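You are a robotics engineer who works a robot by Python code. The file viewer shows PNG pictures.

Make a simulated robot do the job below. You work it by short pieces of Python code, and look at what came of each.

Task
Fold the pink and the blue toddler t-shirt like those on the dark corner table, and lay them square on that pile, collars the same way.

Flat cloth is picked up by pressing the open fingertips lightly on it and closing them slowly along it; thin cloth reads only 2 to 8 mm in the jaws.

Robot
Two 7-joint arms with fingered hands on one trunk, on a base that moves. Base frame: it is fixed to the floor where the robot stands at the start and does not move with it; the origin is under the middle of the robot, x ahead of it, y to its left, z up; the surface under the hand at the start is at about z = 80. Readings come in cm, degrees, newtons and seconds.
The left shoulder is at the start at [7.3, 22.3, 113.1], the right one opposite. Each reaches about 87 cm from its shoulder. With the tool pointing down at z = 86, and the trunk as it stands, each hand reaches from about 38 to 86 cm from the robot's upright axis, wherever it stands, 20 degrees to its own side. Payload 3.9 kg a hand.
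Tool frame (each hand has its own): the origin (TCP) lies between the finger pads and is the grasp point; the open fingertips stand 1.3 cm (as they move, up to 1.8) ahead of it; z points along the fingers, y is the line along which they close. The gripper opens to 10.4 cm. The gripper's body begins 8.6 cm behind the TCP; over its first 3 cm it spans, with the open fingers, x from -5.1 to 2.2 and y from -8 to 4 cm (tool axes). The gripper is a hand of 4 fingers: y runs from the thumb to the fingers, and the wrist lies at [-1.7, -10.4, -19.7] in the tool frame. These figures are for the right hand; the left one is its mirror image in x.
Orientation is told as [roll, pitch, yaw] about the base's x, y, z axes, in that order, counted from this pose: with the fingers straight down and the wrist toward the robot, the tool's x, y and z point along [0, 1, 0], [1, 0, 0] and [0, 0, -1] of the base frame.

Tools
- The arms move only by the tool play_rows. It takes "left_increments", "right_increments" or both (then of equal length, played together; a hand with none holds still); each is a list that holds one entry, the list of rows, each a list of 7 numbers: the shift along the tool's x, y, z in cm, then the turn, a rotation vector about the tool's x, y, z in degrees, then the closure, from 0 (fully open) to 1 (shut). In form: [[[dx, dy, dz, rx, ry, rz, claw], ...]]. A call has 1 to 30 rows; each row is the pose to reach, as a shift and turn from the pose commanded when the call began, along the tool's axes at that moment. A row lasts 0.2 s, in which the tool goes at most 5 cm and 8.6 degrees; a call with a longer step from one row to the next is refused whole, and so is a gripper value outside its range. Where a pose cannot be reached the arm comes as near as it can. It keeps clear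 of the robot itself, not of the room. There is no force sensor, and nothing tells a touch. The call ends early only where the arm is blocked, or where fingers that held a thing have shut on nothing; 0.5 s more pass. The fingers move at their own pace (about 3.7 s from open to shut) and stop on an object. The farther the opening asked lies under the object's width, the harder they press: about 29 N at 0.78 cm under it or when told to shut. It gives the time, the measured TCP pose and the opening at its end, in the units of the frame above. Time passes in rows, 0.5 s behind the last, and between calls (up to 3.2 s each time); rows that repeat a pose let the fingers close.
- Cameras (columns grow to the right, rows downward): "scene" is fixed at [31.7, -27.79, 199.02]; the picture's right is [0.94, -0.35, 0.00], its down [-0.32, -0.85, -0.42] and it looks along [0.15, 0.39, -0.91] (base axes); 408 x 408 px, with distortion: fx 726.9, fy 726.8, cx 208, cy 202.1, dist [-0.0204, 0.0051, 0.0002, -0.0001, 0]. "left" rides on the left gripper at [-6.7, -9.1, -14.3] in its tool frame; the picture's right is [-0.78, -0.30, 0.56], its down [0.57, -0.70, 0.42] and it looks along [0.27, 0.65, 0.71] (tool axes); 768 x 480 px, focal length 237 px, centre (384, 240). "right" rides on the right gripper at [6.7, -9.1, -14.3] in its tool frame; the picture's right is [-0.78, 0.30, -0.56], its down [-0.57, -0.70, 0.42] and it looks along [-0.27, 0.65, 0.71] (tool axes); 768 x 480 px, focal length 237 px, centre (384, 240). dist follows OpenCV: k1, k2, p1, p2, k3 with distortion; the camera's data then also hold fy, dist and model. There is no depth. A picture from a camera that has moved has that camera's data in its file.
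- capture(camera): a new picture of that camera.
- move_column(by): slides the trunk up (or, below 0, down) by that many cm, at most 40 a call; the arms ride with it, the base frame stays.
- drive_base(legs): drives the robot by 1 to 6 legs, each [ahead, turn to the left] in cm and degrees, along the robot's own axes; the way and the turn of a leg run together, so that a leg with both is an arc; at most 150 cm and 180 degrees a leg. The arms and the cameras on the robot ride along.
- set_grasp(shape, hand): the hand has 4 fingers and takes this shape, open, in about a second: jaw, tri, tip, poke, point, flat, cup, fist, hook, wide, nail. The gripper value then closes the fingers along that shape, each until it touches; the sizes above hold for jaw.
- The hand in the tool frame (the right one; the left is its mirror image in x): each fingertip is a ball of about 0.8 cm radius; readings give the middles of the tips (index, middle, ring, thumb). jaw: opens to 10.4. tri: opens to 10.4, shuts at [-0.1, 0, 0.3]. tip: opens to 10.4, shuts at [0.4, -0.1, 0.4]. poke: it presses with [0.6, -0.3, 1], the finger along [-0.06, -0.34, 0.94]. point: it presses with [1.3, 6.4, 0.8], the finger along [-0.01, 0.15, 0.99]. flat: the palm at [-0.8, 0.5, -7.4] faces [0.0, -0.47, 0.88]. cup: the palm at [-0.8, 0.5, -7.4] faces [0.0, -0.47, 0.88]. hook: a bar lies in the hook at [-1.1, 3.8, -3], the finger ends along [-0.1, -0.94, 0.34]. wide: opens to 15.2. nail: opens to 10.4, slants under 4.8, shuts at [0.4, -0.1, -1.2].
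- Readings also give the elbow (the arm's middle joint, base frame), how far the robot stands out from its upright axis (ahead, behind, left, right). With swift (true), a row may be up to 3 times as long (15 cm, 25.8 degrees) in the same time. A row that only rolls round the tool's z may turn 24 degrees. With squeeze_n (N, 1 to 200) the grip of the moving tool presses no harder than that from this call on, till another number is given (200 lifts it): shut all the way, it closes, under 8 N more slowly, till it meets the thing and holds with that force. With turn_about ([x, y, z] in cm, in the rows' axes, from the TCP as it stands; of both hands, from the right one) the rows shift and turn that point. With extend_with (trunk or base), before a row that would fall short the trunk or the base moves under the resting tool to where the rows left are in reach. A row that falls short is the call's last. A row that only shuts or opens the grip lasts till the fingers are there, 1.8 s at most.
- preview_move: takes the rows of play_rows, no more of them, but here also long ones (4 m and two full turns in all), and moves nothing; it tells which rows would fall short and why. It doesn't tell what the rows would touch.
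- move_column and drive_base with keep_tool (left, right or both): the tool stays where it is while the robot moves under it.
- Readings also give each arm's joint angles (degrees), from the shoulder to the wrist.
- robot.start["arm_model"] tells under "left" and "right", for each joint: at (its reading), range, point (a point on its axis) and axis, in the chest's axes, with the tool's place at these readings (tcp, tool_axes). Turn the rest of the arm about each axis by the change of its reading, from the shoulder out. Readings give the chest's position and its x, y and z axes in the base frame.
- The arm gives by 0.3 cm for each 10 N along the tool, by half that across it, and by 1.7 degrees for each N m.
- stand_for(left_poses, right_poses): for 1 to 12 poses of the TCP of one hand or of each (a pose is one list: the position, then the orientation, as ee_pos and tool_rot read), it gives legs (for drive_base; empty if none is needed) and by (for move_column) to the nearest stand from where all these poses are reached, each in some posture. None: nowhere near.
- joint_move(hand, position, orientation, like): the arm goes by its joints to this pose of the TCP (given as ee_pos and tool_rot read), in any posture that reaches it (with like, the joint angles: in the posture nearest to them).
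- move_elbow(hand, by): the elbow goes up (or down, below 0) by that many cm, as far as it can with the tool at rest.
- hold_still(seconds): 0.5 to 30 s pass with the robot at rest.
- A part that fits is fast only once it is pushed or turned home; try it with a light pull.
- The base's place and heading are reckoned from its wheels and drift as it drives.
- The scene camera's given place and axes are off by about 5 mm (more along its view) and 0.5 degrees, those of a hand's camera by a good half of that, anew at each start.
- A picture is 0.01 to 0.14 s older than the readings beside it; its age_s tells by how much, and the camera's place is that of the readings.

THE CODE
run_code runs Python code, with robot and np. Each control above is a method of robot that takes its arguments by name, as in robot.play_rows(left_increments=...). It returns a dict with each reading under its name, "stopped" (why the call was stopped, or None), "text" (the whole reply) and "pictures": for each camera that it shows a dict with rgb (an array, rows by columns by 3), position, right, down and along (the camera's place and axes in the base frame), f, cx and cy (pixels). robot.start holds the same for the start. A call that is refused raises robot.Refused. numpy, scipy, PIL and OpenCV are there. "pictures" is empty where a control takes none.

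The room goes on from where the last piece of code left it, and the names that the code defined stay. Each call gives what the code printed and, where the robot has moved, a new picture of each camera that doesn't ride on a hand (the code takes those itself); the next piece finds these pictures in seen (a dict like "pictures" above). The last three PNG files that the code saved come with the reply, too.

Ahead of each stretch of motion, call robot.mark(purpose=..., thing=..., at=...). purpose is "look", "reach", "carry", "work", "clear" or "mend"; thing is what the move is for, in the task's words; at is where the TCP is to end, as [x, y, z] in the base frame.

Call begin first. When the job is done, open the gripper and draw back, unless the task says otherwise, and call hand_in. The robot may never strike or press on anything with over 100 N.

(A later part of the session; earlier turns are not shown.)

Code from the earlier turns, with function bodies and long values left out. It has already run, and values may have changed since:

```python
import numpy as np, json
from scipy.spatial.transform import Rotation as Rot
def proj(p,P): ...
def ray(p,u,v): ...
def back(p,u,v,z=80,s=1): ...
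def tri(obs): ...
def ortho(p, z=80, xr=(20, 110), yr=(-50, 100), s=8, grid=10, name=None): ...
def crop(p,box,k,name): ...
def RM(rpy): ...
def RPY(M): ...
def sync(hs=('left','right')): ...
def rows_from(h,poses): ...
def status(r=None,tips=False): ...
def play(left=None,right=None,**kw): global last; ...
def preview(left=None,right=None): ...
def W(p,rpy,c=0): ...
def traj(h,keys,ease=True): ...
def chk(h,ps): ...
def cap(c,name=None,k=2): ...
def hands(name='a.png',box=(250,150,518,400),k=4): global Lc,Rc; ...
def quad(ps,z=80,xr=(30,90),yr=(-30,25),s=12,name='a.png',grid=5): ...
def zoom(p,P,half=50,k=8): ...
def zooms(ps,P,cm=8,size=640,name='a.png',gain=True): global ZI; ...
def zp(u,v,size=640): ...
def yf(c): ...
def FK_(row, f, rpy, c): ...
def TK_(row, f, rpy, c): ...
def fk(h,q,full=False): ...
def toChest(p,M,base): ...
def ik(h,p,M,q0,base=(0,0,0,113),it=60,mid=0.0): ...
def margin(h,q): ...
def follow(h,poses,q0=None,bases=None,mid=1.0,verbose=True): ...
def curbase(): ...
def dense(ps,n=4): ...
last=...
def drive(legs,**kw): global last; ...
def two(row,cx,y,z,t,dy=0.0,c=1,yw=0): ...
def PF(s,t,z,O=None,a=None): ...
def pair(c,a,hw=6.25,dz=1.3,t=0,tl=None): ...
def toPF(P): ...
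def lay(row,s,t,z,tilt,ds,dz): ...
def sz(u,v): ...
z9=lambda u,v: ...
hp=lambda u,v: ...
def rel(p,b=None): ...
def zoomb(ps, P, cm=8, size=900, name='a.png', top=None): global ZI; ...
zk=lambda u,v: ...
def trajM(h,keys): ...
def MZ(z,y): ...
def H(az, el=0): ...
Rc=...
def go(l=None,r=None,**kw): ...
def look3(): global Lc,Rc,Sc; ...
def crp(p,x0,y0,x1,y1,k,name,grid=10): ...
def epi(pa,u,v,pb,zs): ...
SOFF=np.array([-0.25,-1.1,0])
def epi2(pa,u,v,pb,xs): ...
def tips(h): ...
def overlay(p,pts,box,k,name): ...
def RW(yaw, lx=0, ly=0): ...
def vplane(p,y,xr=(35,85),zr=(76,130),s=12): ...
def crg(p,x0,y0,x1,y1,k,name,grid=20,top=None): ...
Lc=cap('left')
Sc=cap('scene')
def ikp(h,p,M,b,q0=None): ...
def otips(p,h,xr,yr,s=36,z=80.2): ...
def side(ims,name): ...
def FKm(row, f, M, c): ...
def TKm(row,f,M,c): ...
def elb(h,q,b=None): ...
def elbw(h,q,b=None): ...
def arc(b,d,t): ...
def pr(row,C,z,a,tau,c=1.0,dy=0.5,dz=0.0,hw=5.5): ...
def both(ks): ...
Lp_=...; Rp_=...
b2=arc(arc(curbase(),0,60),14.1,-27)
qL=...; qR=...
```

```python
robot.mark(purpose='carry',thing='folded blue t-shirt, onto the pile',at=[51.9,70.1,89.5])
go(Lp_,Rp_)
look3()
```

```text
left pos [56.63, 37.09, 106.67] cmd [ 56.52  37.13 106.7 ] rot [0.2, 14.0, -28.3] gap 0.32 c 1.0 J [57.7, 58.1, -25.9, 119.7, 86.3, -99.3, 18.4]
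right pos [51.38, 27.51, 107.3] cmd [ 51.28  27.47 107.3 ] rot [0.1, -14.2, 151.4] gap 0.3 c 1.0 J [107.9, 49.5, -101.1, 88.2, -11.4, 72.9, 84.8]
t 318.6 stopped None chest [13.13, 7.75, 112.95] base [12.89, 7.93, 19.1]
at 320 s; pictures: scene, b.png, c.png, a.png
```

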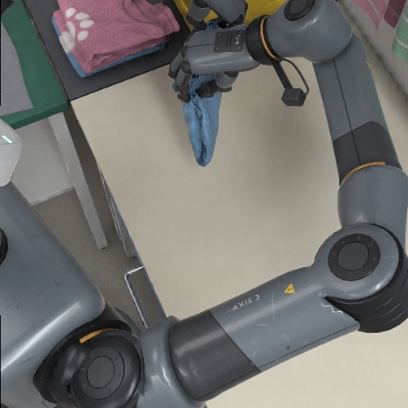

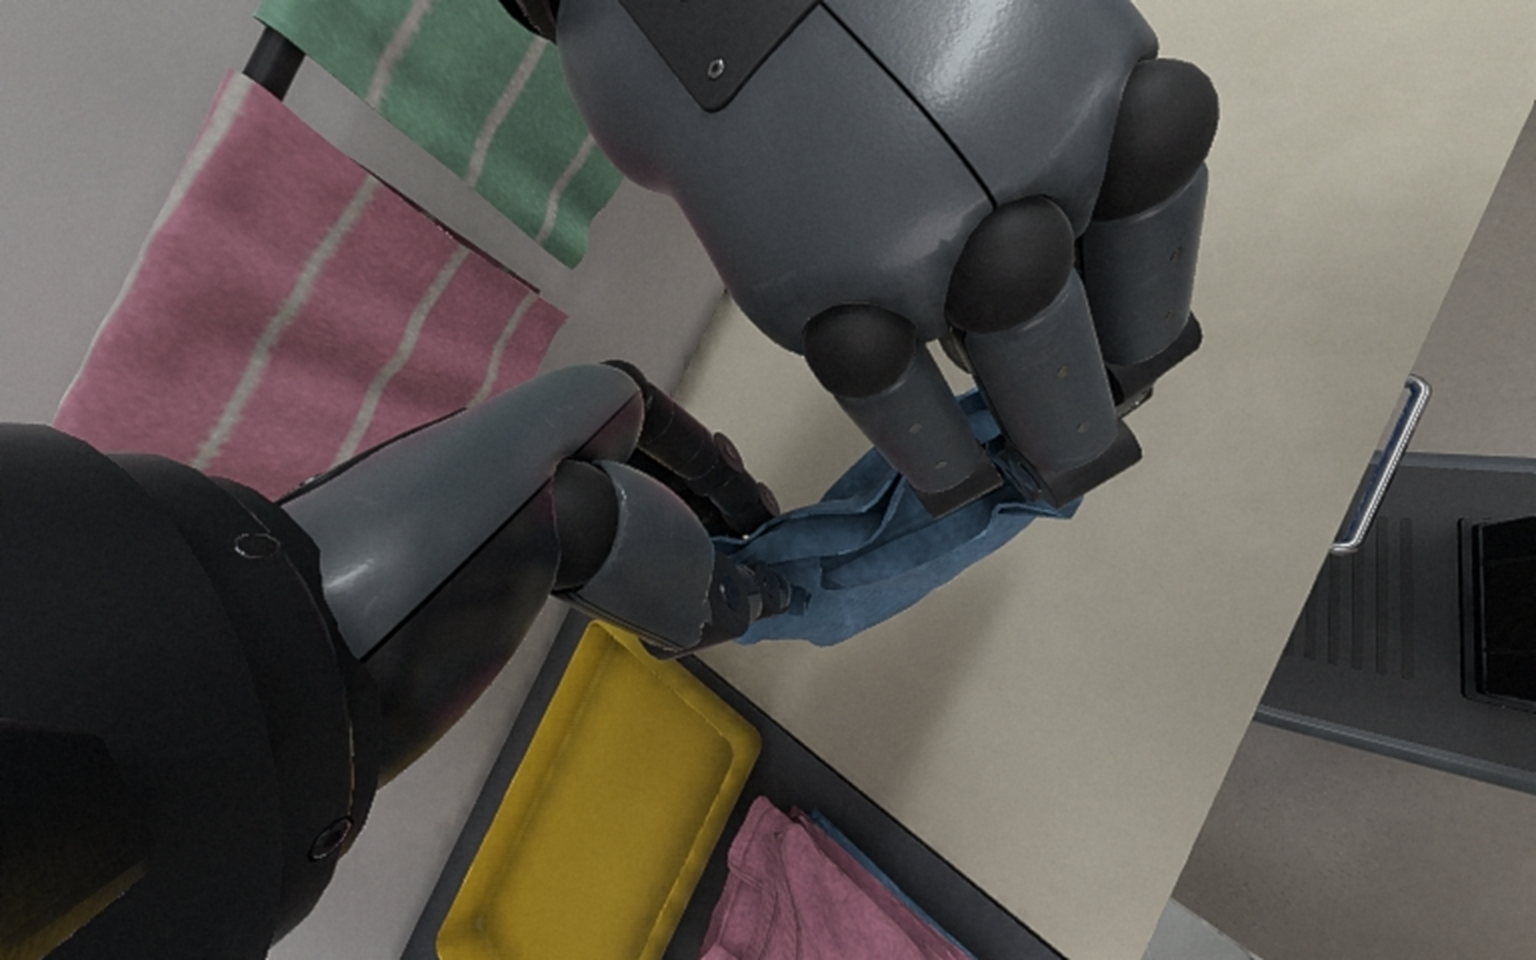

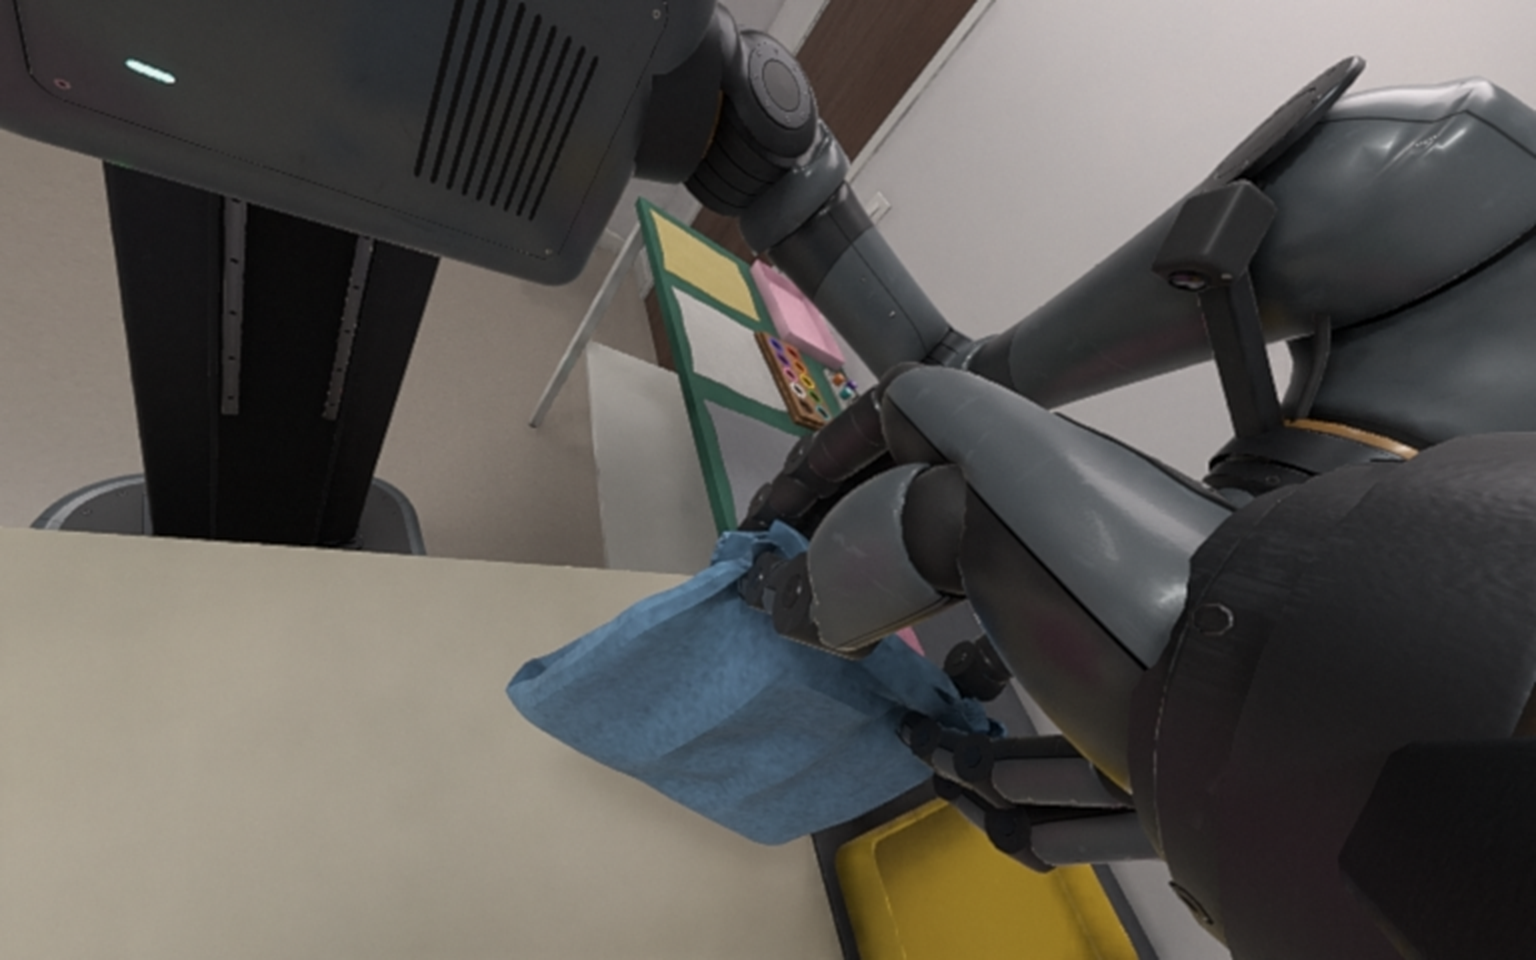

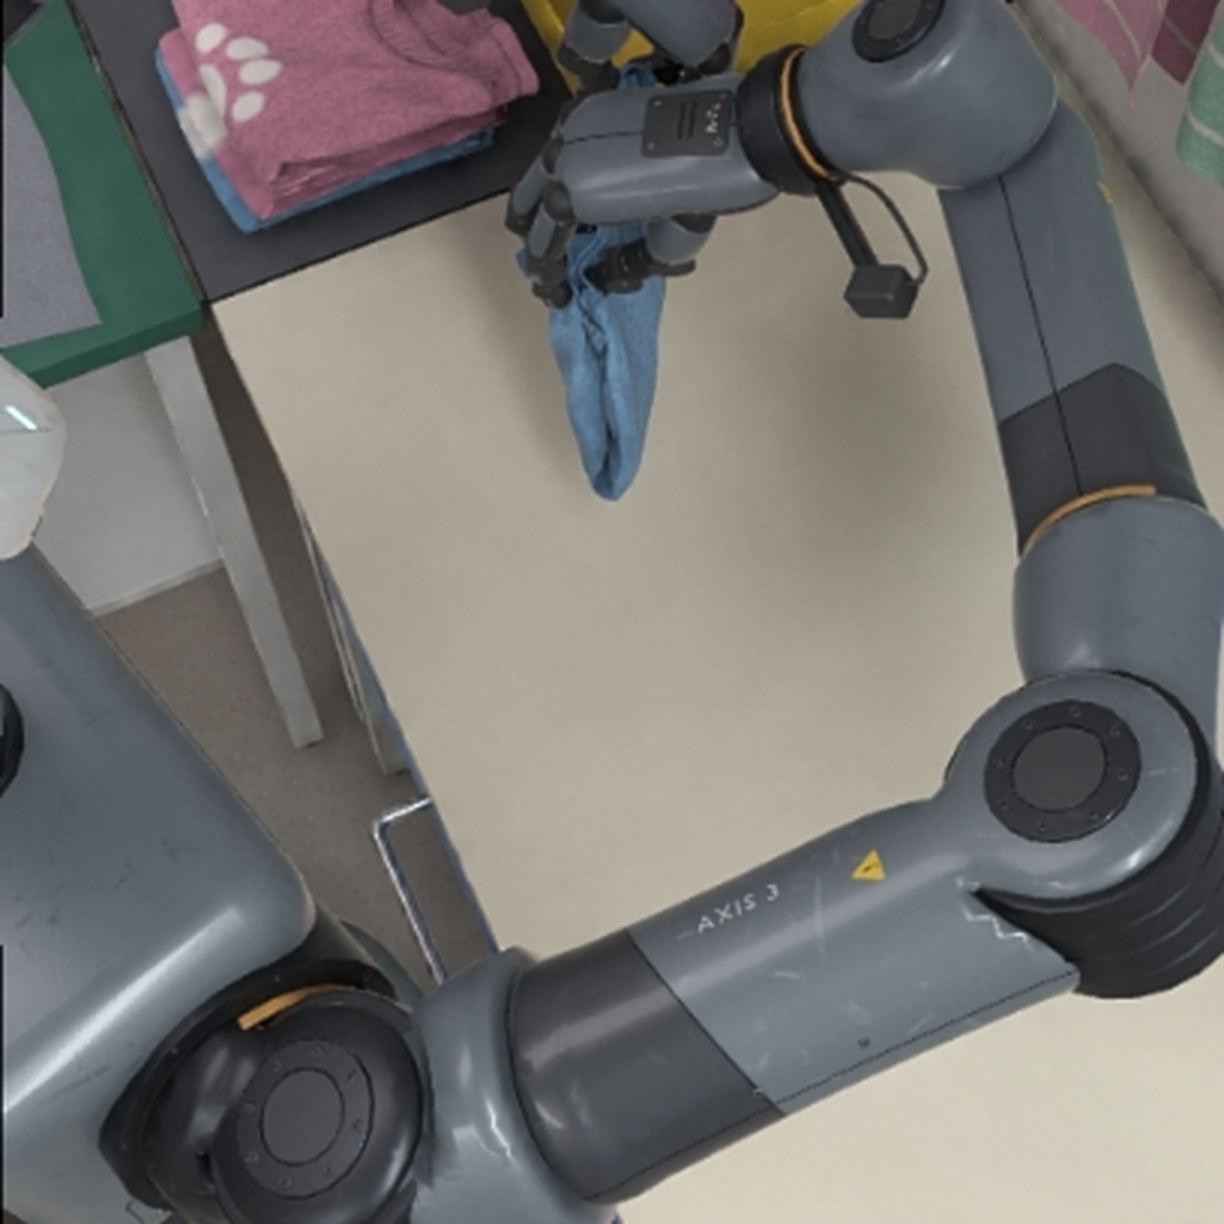

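```python
Ss=dict(Sc); Ss['position']=np.array(Sc['position'])+SOFF
Pn,_=tri([(Rc,254,345),(Ss,203.7,165.8)]); print(Pn,_)
for z_ in (90,91,92,93): print(np.round(back(Rc,254,345,z_),1),np.round(back(Rc,385,421,z_),1))
if Pn[2]>89:
    drive([[0,60],[14.1,-27]])
    look3()
```

```text
[50.42953804 22.9473393  92.93230723] [np.float64(0.27), np.float64(0.27)]
[49.6 23.5 90. ] [59.5 39.2 90. ]
[49.9 23.2 91. ] [59.5 38.4 91. ]
[50.3 22.9 92. ] [59.4 37.6 92. ]
[50.6 22.7 93. ] [59.4 36.8 93. ]
left pos [39.9, 68.51, 106.7] cmd [ 39.9   68.51 106.7 ] rot [0.0, 14.0, 4.1] gap 0.29 c 1.0 J [57.7, 58.1, -25.8, 119.6, 86.6, -99.4, 18.4]
right pos [40.67, 57.62, 107.3] cmd [ 40.67  57.62 107.3 ] rot [0.0, -14.1, -175.9] gap 0.29 c 1.0 J [107.8, 49.5, -101.1, 88.2, -11.5, 72.9, 84.7]
t 325.4 stopped None chest [19.06, 20.38, 112.94] base [19.09, 20.27, 51.9]
at 326 s; pictures: scene, b.png, c.png, a.png
```

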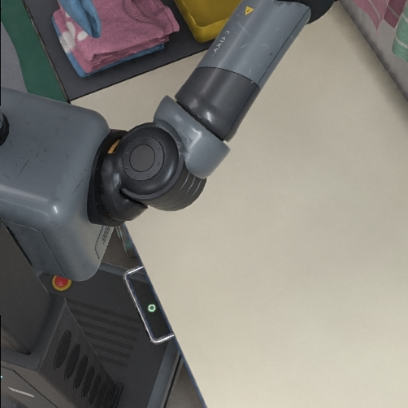

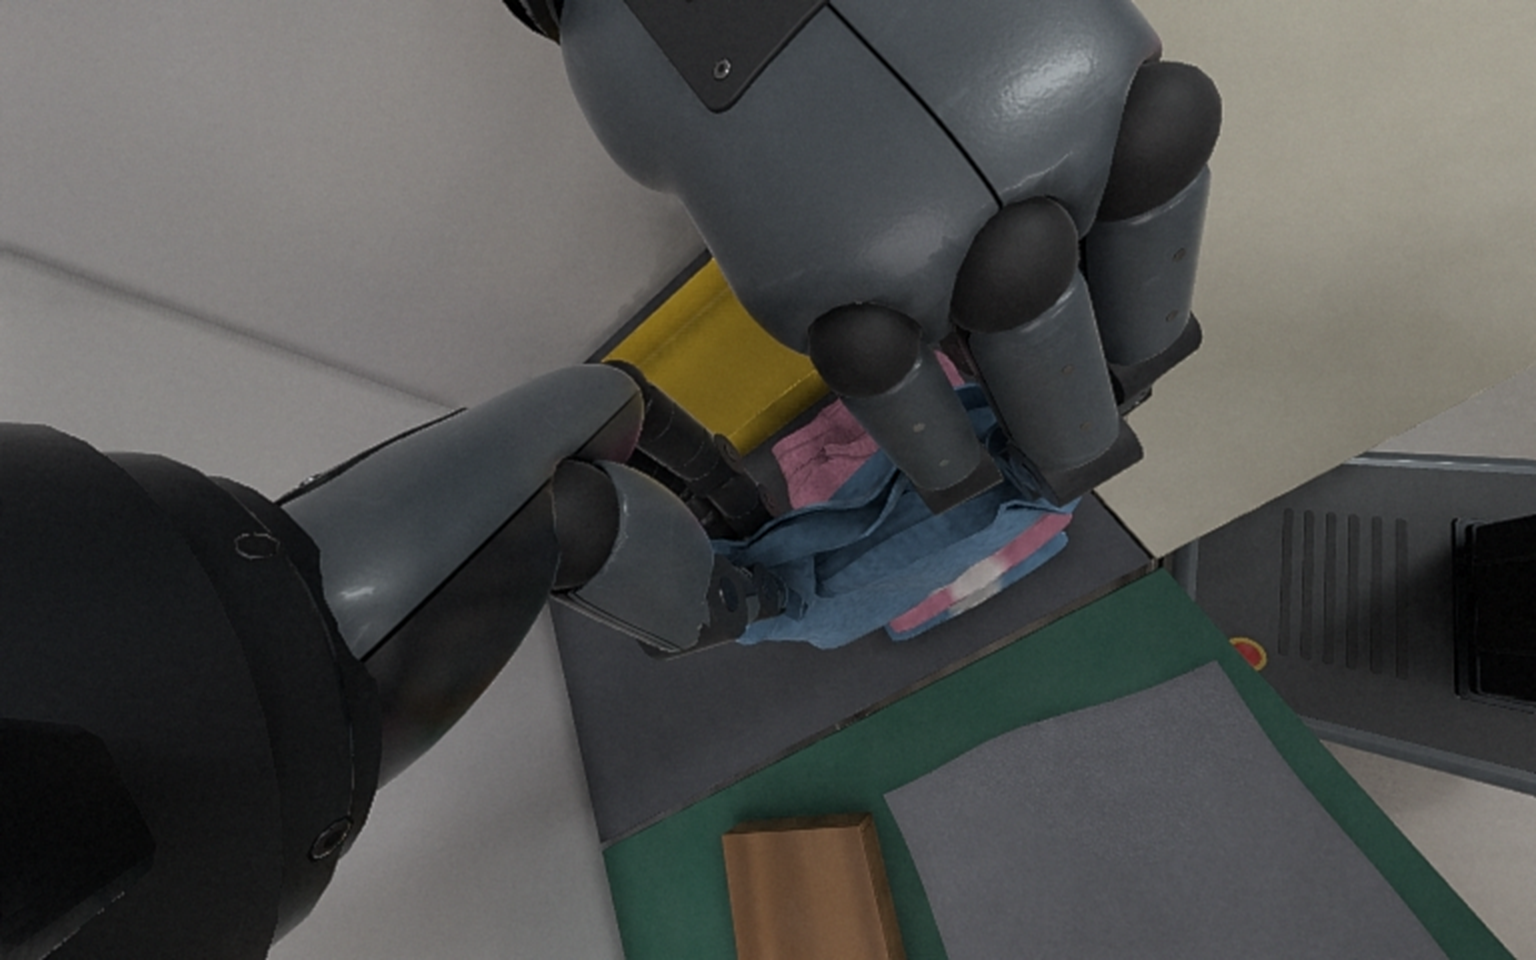

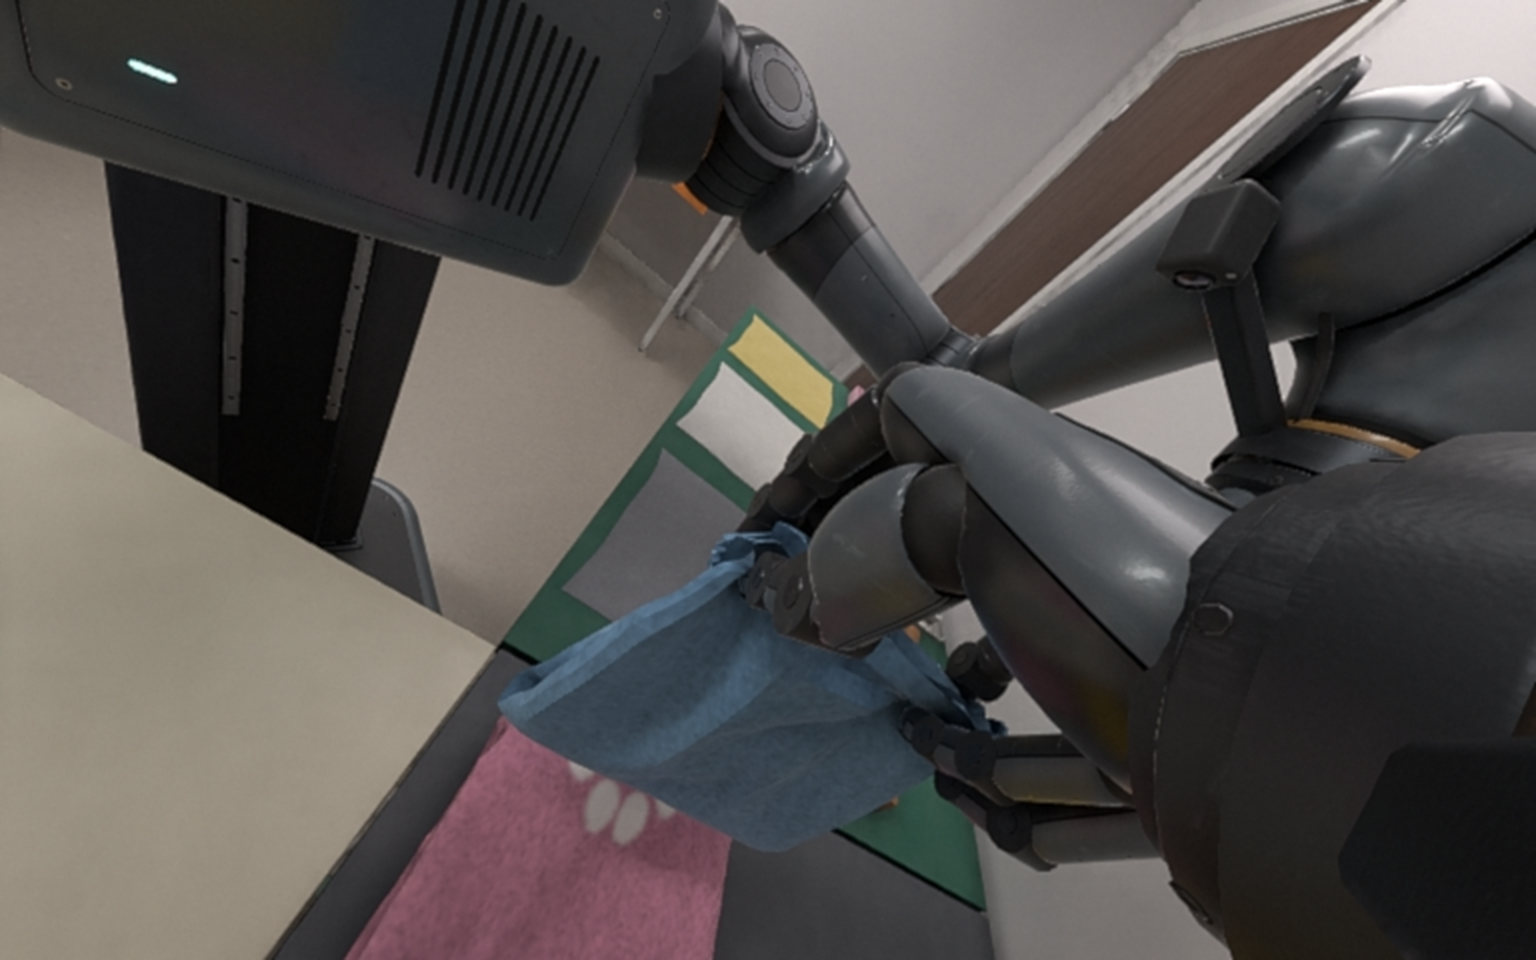

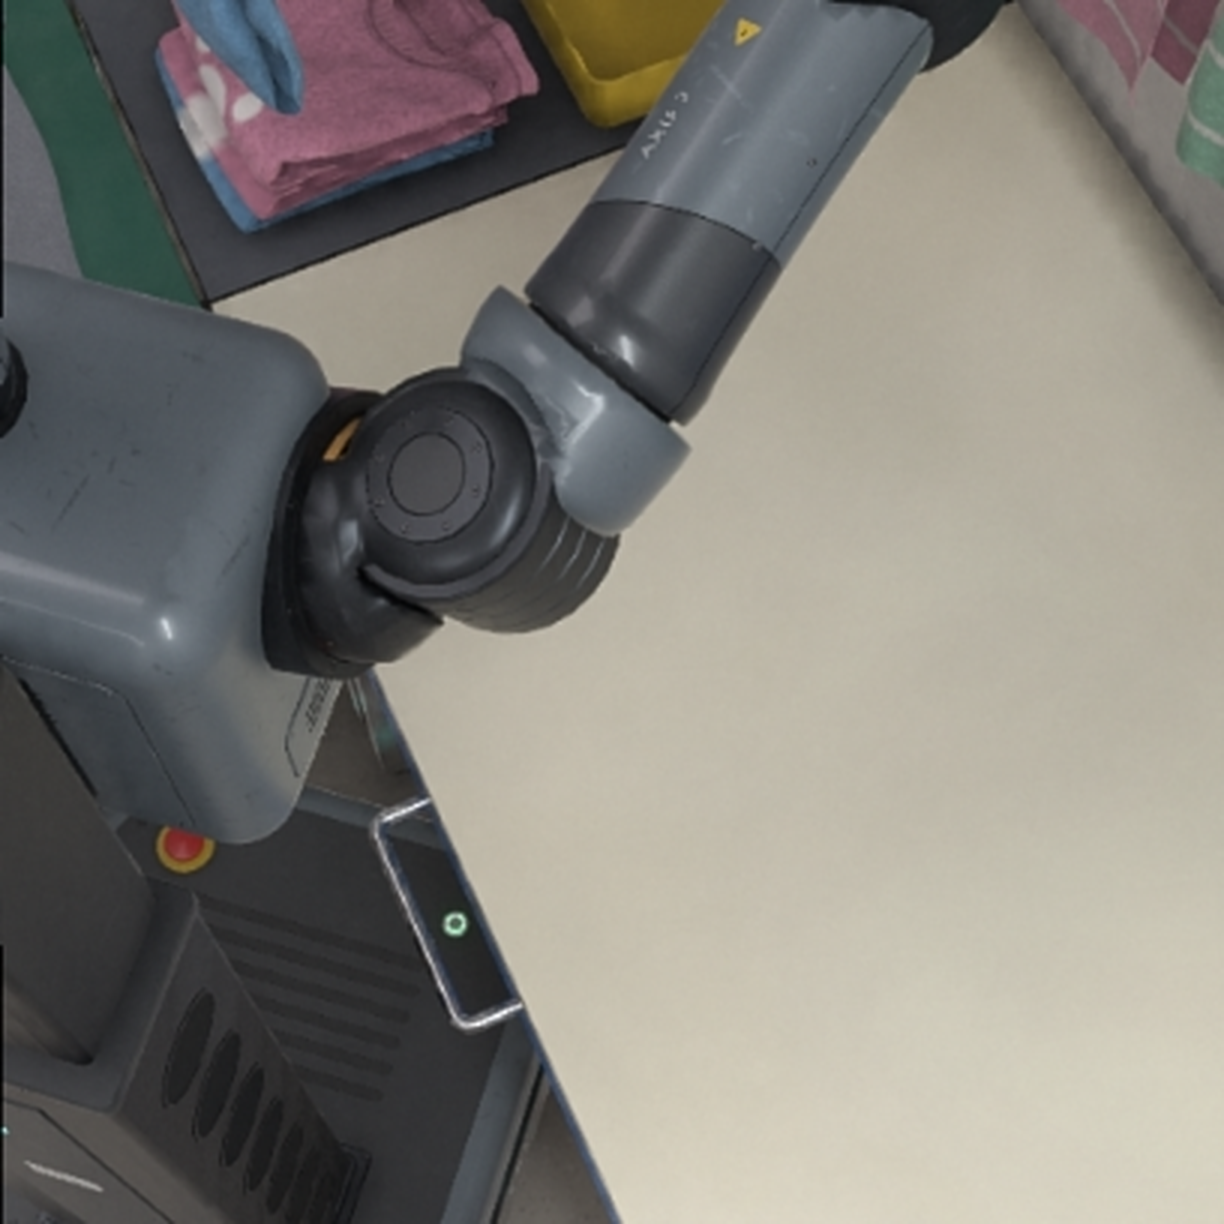

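```python
Lq=dict(Lc); Lq['cx']=Lc['cx']-4; Lq['cy']=Lc['cy']-3
print('corner',np.round(back(Sc,70.5,101,79.7),2),np.round(back(Rc,248,325,79.7),2),np.round(back(Lq,576,280,79.7),2))
print('edge R',np.round(back(Rc,134,479,79.7),2),'edge S',np.round(back(Sc,200,52.5,79.7),2))
crg(Rc,165,300,460,480,5,'b.png',10,top=200); crp(Sc,40,0,200,110,8,'c.png')
quad([Sc,Lq,Rc],z=80.5,xr=(30,64),yr=(48,78),s=20,name='a.png')
```

```text
corner [33.8  53.14 79.7 ] [35.18 51.34 79.7 ] [34.51 52.28 79.7 ]
edge R [52.04 52.16 79.7 ] edge S [61.2 55.  79.7]
at 326 s; pictures: b.png, c.png, a.png
```

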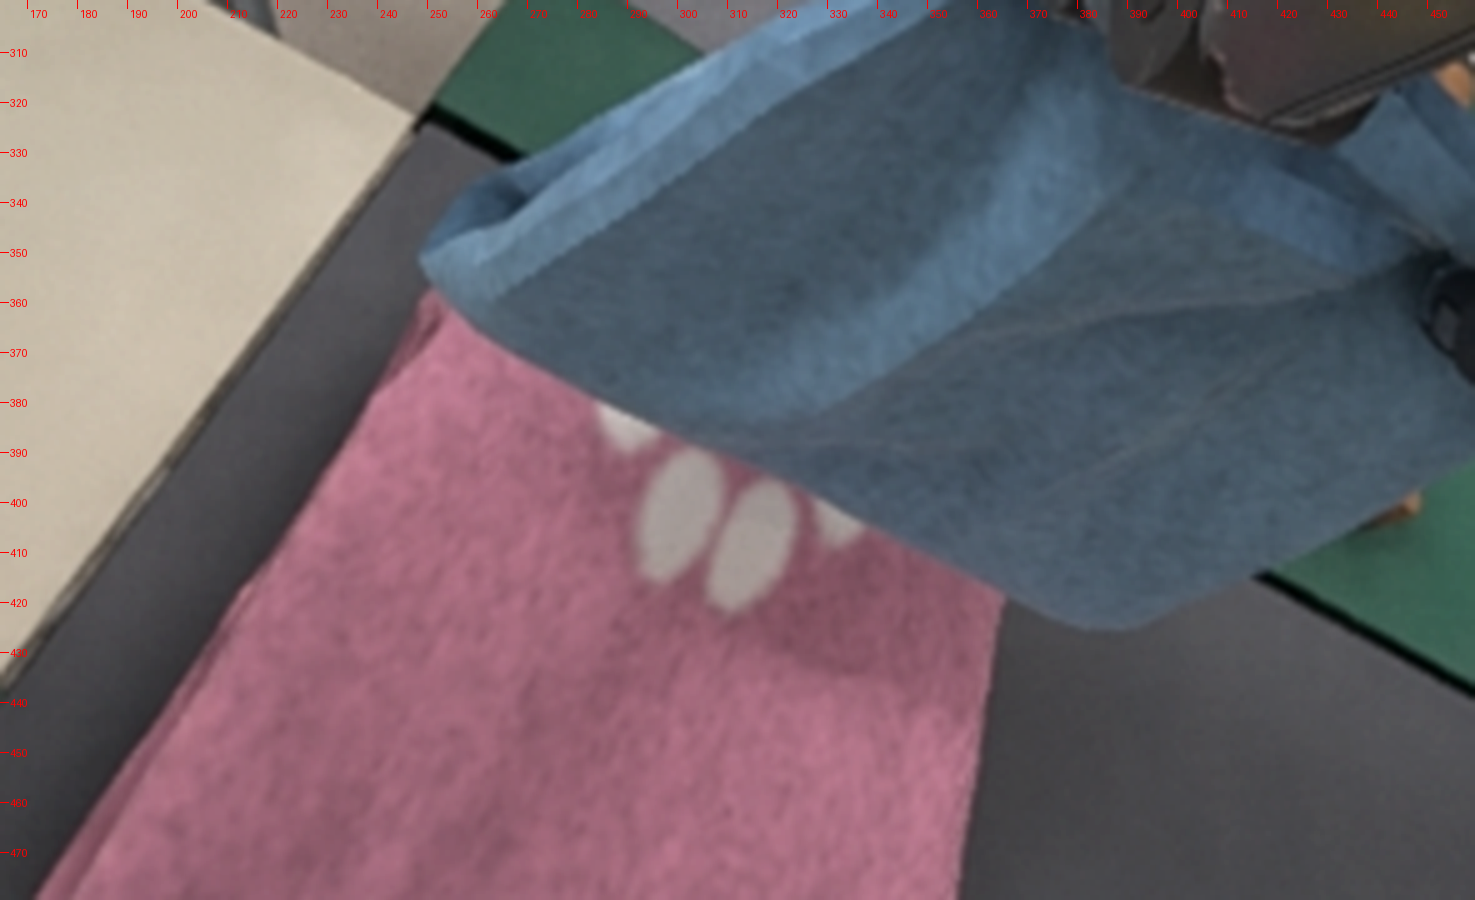

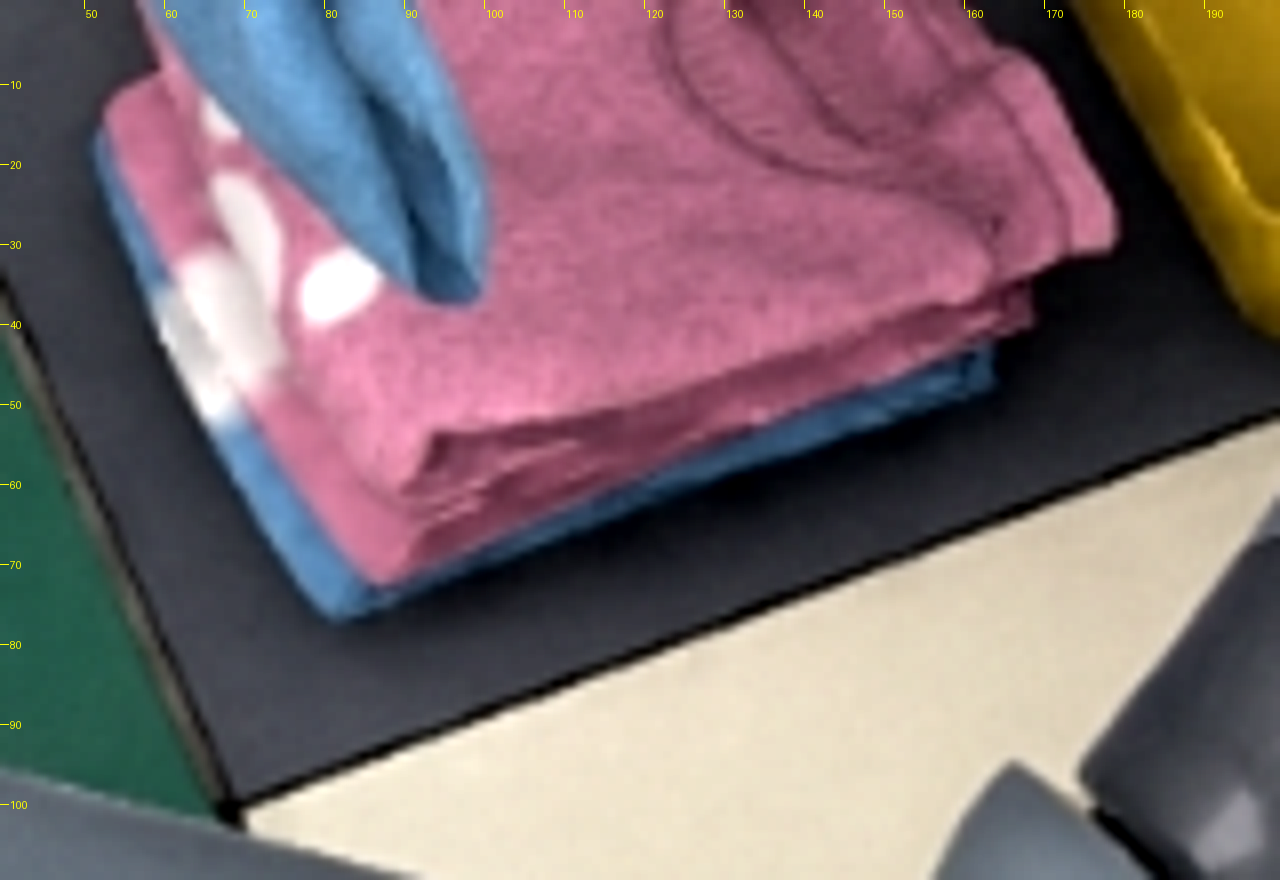

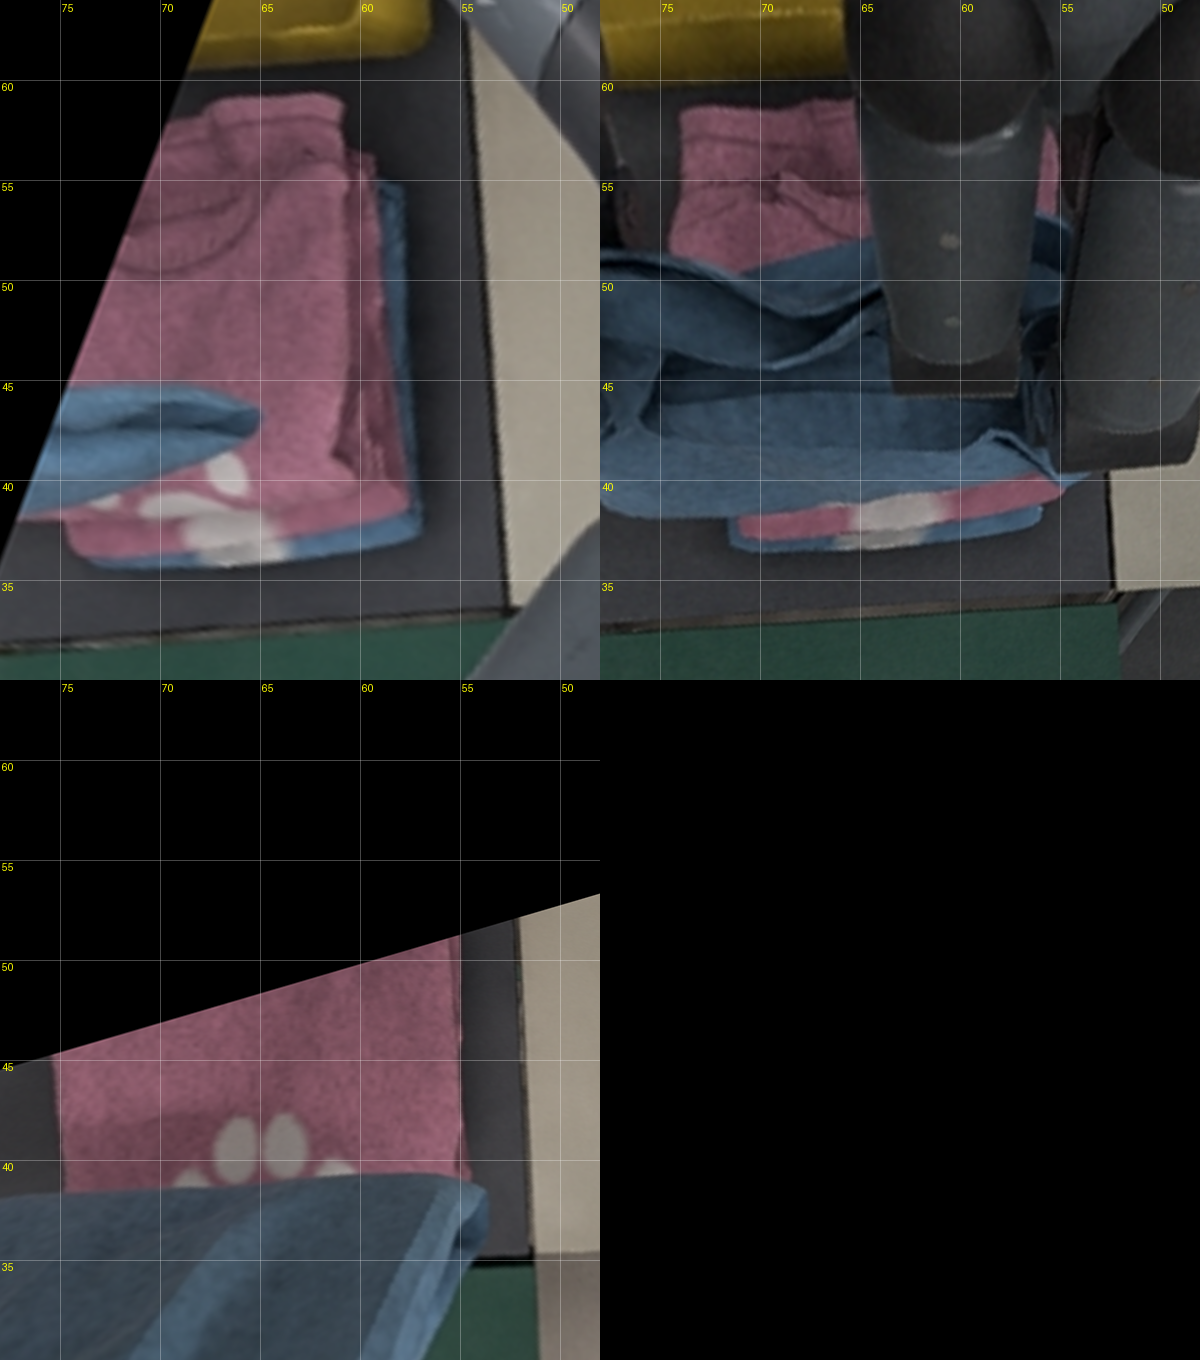

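```python
Ss=dict(Sc); Ss['position']=np.array(Sc['position'])+[1.38,-1.8,0]
Lr=dict(Lq); Lr['position']=np.array(Lq['position'])+[0.67,-0.94,0]
f2=lambda P_: np.round(toPF(P_),1)
for nm_,(u_,v_,z_) in dict(b_nf=(81.5,76.5,80.3),b_nc=(163,47.5,80.2),b_ff=(51.5,18,80.7),b_fm=(61,42,80.6),p_nf=(87,72,82),p_nc=(168,39.5,81.8),p_ff=(53,12.5,82.3),p_fm=(66,41,82.3),t_nf=(89,62,84.2),t_fm=(68,27,85),t_sh=(163,35,84.8),t_hem=(178,28,84),t_hem2=(167,7,84.2)).items():
    print(nm_,f2(back(Ss,u_,v_,z_)))
print('paw',tri([(Ss,81.5,35.5),(Rc,289,384)]))
for nm_,(u_,v_,z_) in dict(far1=(364,422,85.3),far2=(356,478,85.3),near1=(250,359,84.3),near2=(213,418,84.3),near3=(172,478,83.8),pawmid=(307,402,86.3)).items(): print('R',nm_,f2(back(Rc,u_,v_,z_)))
Pn,e_=tri([(Rc,250,352),(Ss,95.5,37)]); print('packet near bottom',f2(Pn),e_)
for z_ in (91.5,92.5,93.5): print(f2(back(Rc,250,352,z_)),f2(back(Rc,310,392,z_)),f2(back(Rc,385,425,z_)))
print(f2(np.array(last['left_ee_pos'])),f2(np.array(last['right_ee_pos'])))
```

```text
b_nf [ 1.2 -7.9 80.3]
b_nc [18.5 -8.3 80.2]
b_ff [ 0.8  7.8 80.7]
b_fm [ 0.5  1.4 80.6]
p_nf [ 2.4 -8.6 82. ]
p_nc [19.7 -8.1 81.8]
p_ff [ 1.4  7.6 82.3]
p_fm [ 1.3 -0.2 82.3]
t_nf [ 3.3 -8.2 84.2]
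t_fm [ 2.5  0.7 85. ]
t_sh [18.5 -8.8 84.8]
t_hem [22.1 -7.9 84. ]
t_hem2 [22.1 -2.4 84.2]
paw (array([41.37062104, 59.77739378, 86.58990809]), [np.float64(0.38), np.float64(0.38)])
R far1 [ 4.5  8.  85.3]
R far2 [ 9.9  8.2 85.3]
R near1 [ 3.  -9.5 84.3]
R near2 [ 9.2 -9.6 84.3]
R near3 [13.7 -9.8 83.8]
R pawmid [ 5.3 -1.2 86.3]
packet near bottom [  5.4 -10.5  93.2] [np.float64(0.33), np.float64(0.33)]
[  5.1 -10.6  91.5] [ 6.  -3.1 91.5] [ 5.9  7.  91.5]
[  5.4 -10.6  92.5] [ 6.4 -3.5 92.5] [ 6.3  6.3 92.5]
[  5.8 -10.7  93.5] [ 6.7 -3.9 93.5] [ 6.6  5.6 93.5]
[  3.4   4.9 106.7] [  3.3  -6.1 107.3]
at 326 s; pictures: none, as the robot has not moved
```

```python
def lp(row,s,t,z,tau,c=1.0,dy=0.0,dz=0.0,hw=5.5,a=94.3):
    return pr(row,PF(s,t,z)[:2],z,a,tau,c,dy,dz,hw)
Lp_,Rp_=both([lp(7,2.6,0.0,102.6,34,dy=0.1,dz=0.05)])
print(chk('left',Lp_),chk('right',Rp_))
qL=last['left_joint angles']; qR=last['right_joint angles']
for s_,z_,tau in ((2.6,102.6,34),(9,98,40),(14,92,45),(16.3,88,45),(21,88,40)):
    k_=lp(0,s_,0,z_,tau); qL=ikp('left',np.round(k_[0][1],1),k_[0][2],curbase(),qL); qR=ikp('right',np.round(k_[1][1],1),k_[1][2],curbase(),qR)
robot.mark(purpose='carry',thing='folded blue t-shirt, onto the pile',at=list(np.round(PF(16.3,5.5,88),1)))
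go(Lp_,Rp_)
look3()
```

```text
(np.float64(0.91), np.float64(4.26)) (np.float64(1.01), np.float64(4.24))
left [ 39.1  69.1 102.6] [  74.   60.  -51.  109.   95. -102.   18.] 0.0 0.0
right [ 39.9  58.1 102.6] [ 91.  47. -97.  86.  -3.  74.  74.] 0.0 0.0
left [45.5 69.6 98. ] [ 84.  47. -67.  92.  94. -98.  15.] 0.0 0.0
right [46.3 58.6 98. ] [ 83.  44. -97.  72.  -2.  86.  67.] 0.0 0.0
left [50.4 70.  92. ] [ 87.  32. -77.  72.  94. -94.  10.] 0.0 0.0
right [51.3 59.  92. ] [ 75.  36. -99.  52.  -1.  98.  60.] 0.0 0.0
left [52.7 70.2 88. ] [ 87.  24. -81.  61.  94. -90.   6.] 0.0 0.0
right [53.6 59.2 88. ] [  71.   28. -101.   36.   -1.  106.   56.] 0.0 0.0
left [57.4 70.5 88. ] [ 89.  15. -80.  45.  94. -86.   0.] 0.0 0.0
right [58.2 59.6 88. ] [  81.   21. -143.   26.   33.  114.   45.] 0.11 0.46
left pos [39.0, 69.07, 102.53] cmd [ 38.98  69.08 102.55] rot [0.3, 33.9, 4.4] gap 0.25 c 1.0 J [72.5, 59.0, -48.9, 110.0, 93.7, -103.2, 18.3]
right pos [40.06, 58.11, 102.67] cmd [ 40.    58.13 102.65] rot [0.0, -33.9, -175.6] gap 0.29 c 1.0 J [92.2, 46.8, -98.2, 85.7, -2.1, 74.1, 72.8]
t 328.1 stopped None chest [19.1, 20.41, 113.16] base [19.09, 20.27, 51.9]
at 329 s; pictures: scene, b.png, c.png, a.png
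```

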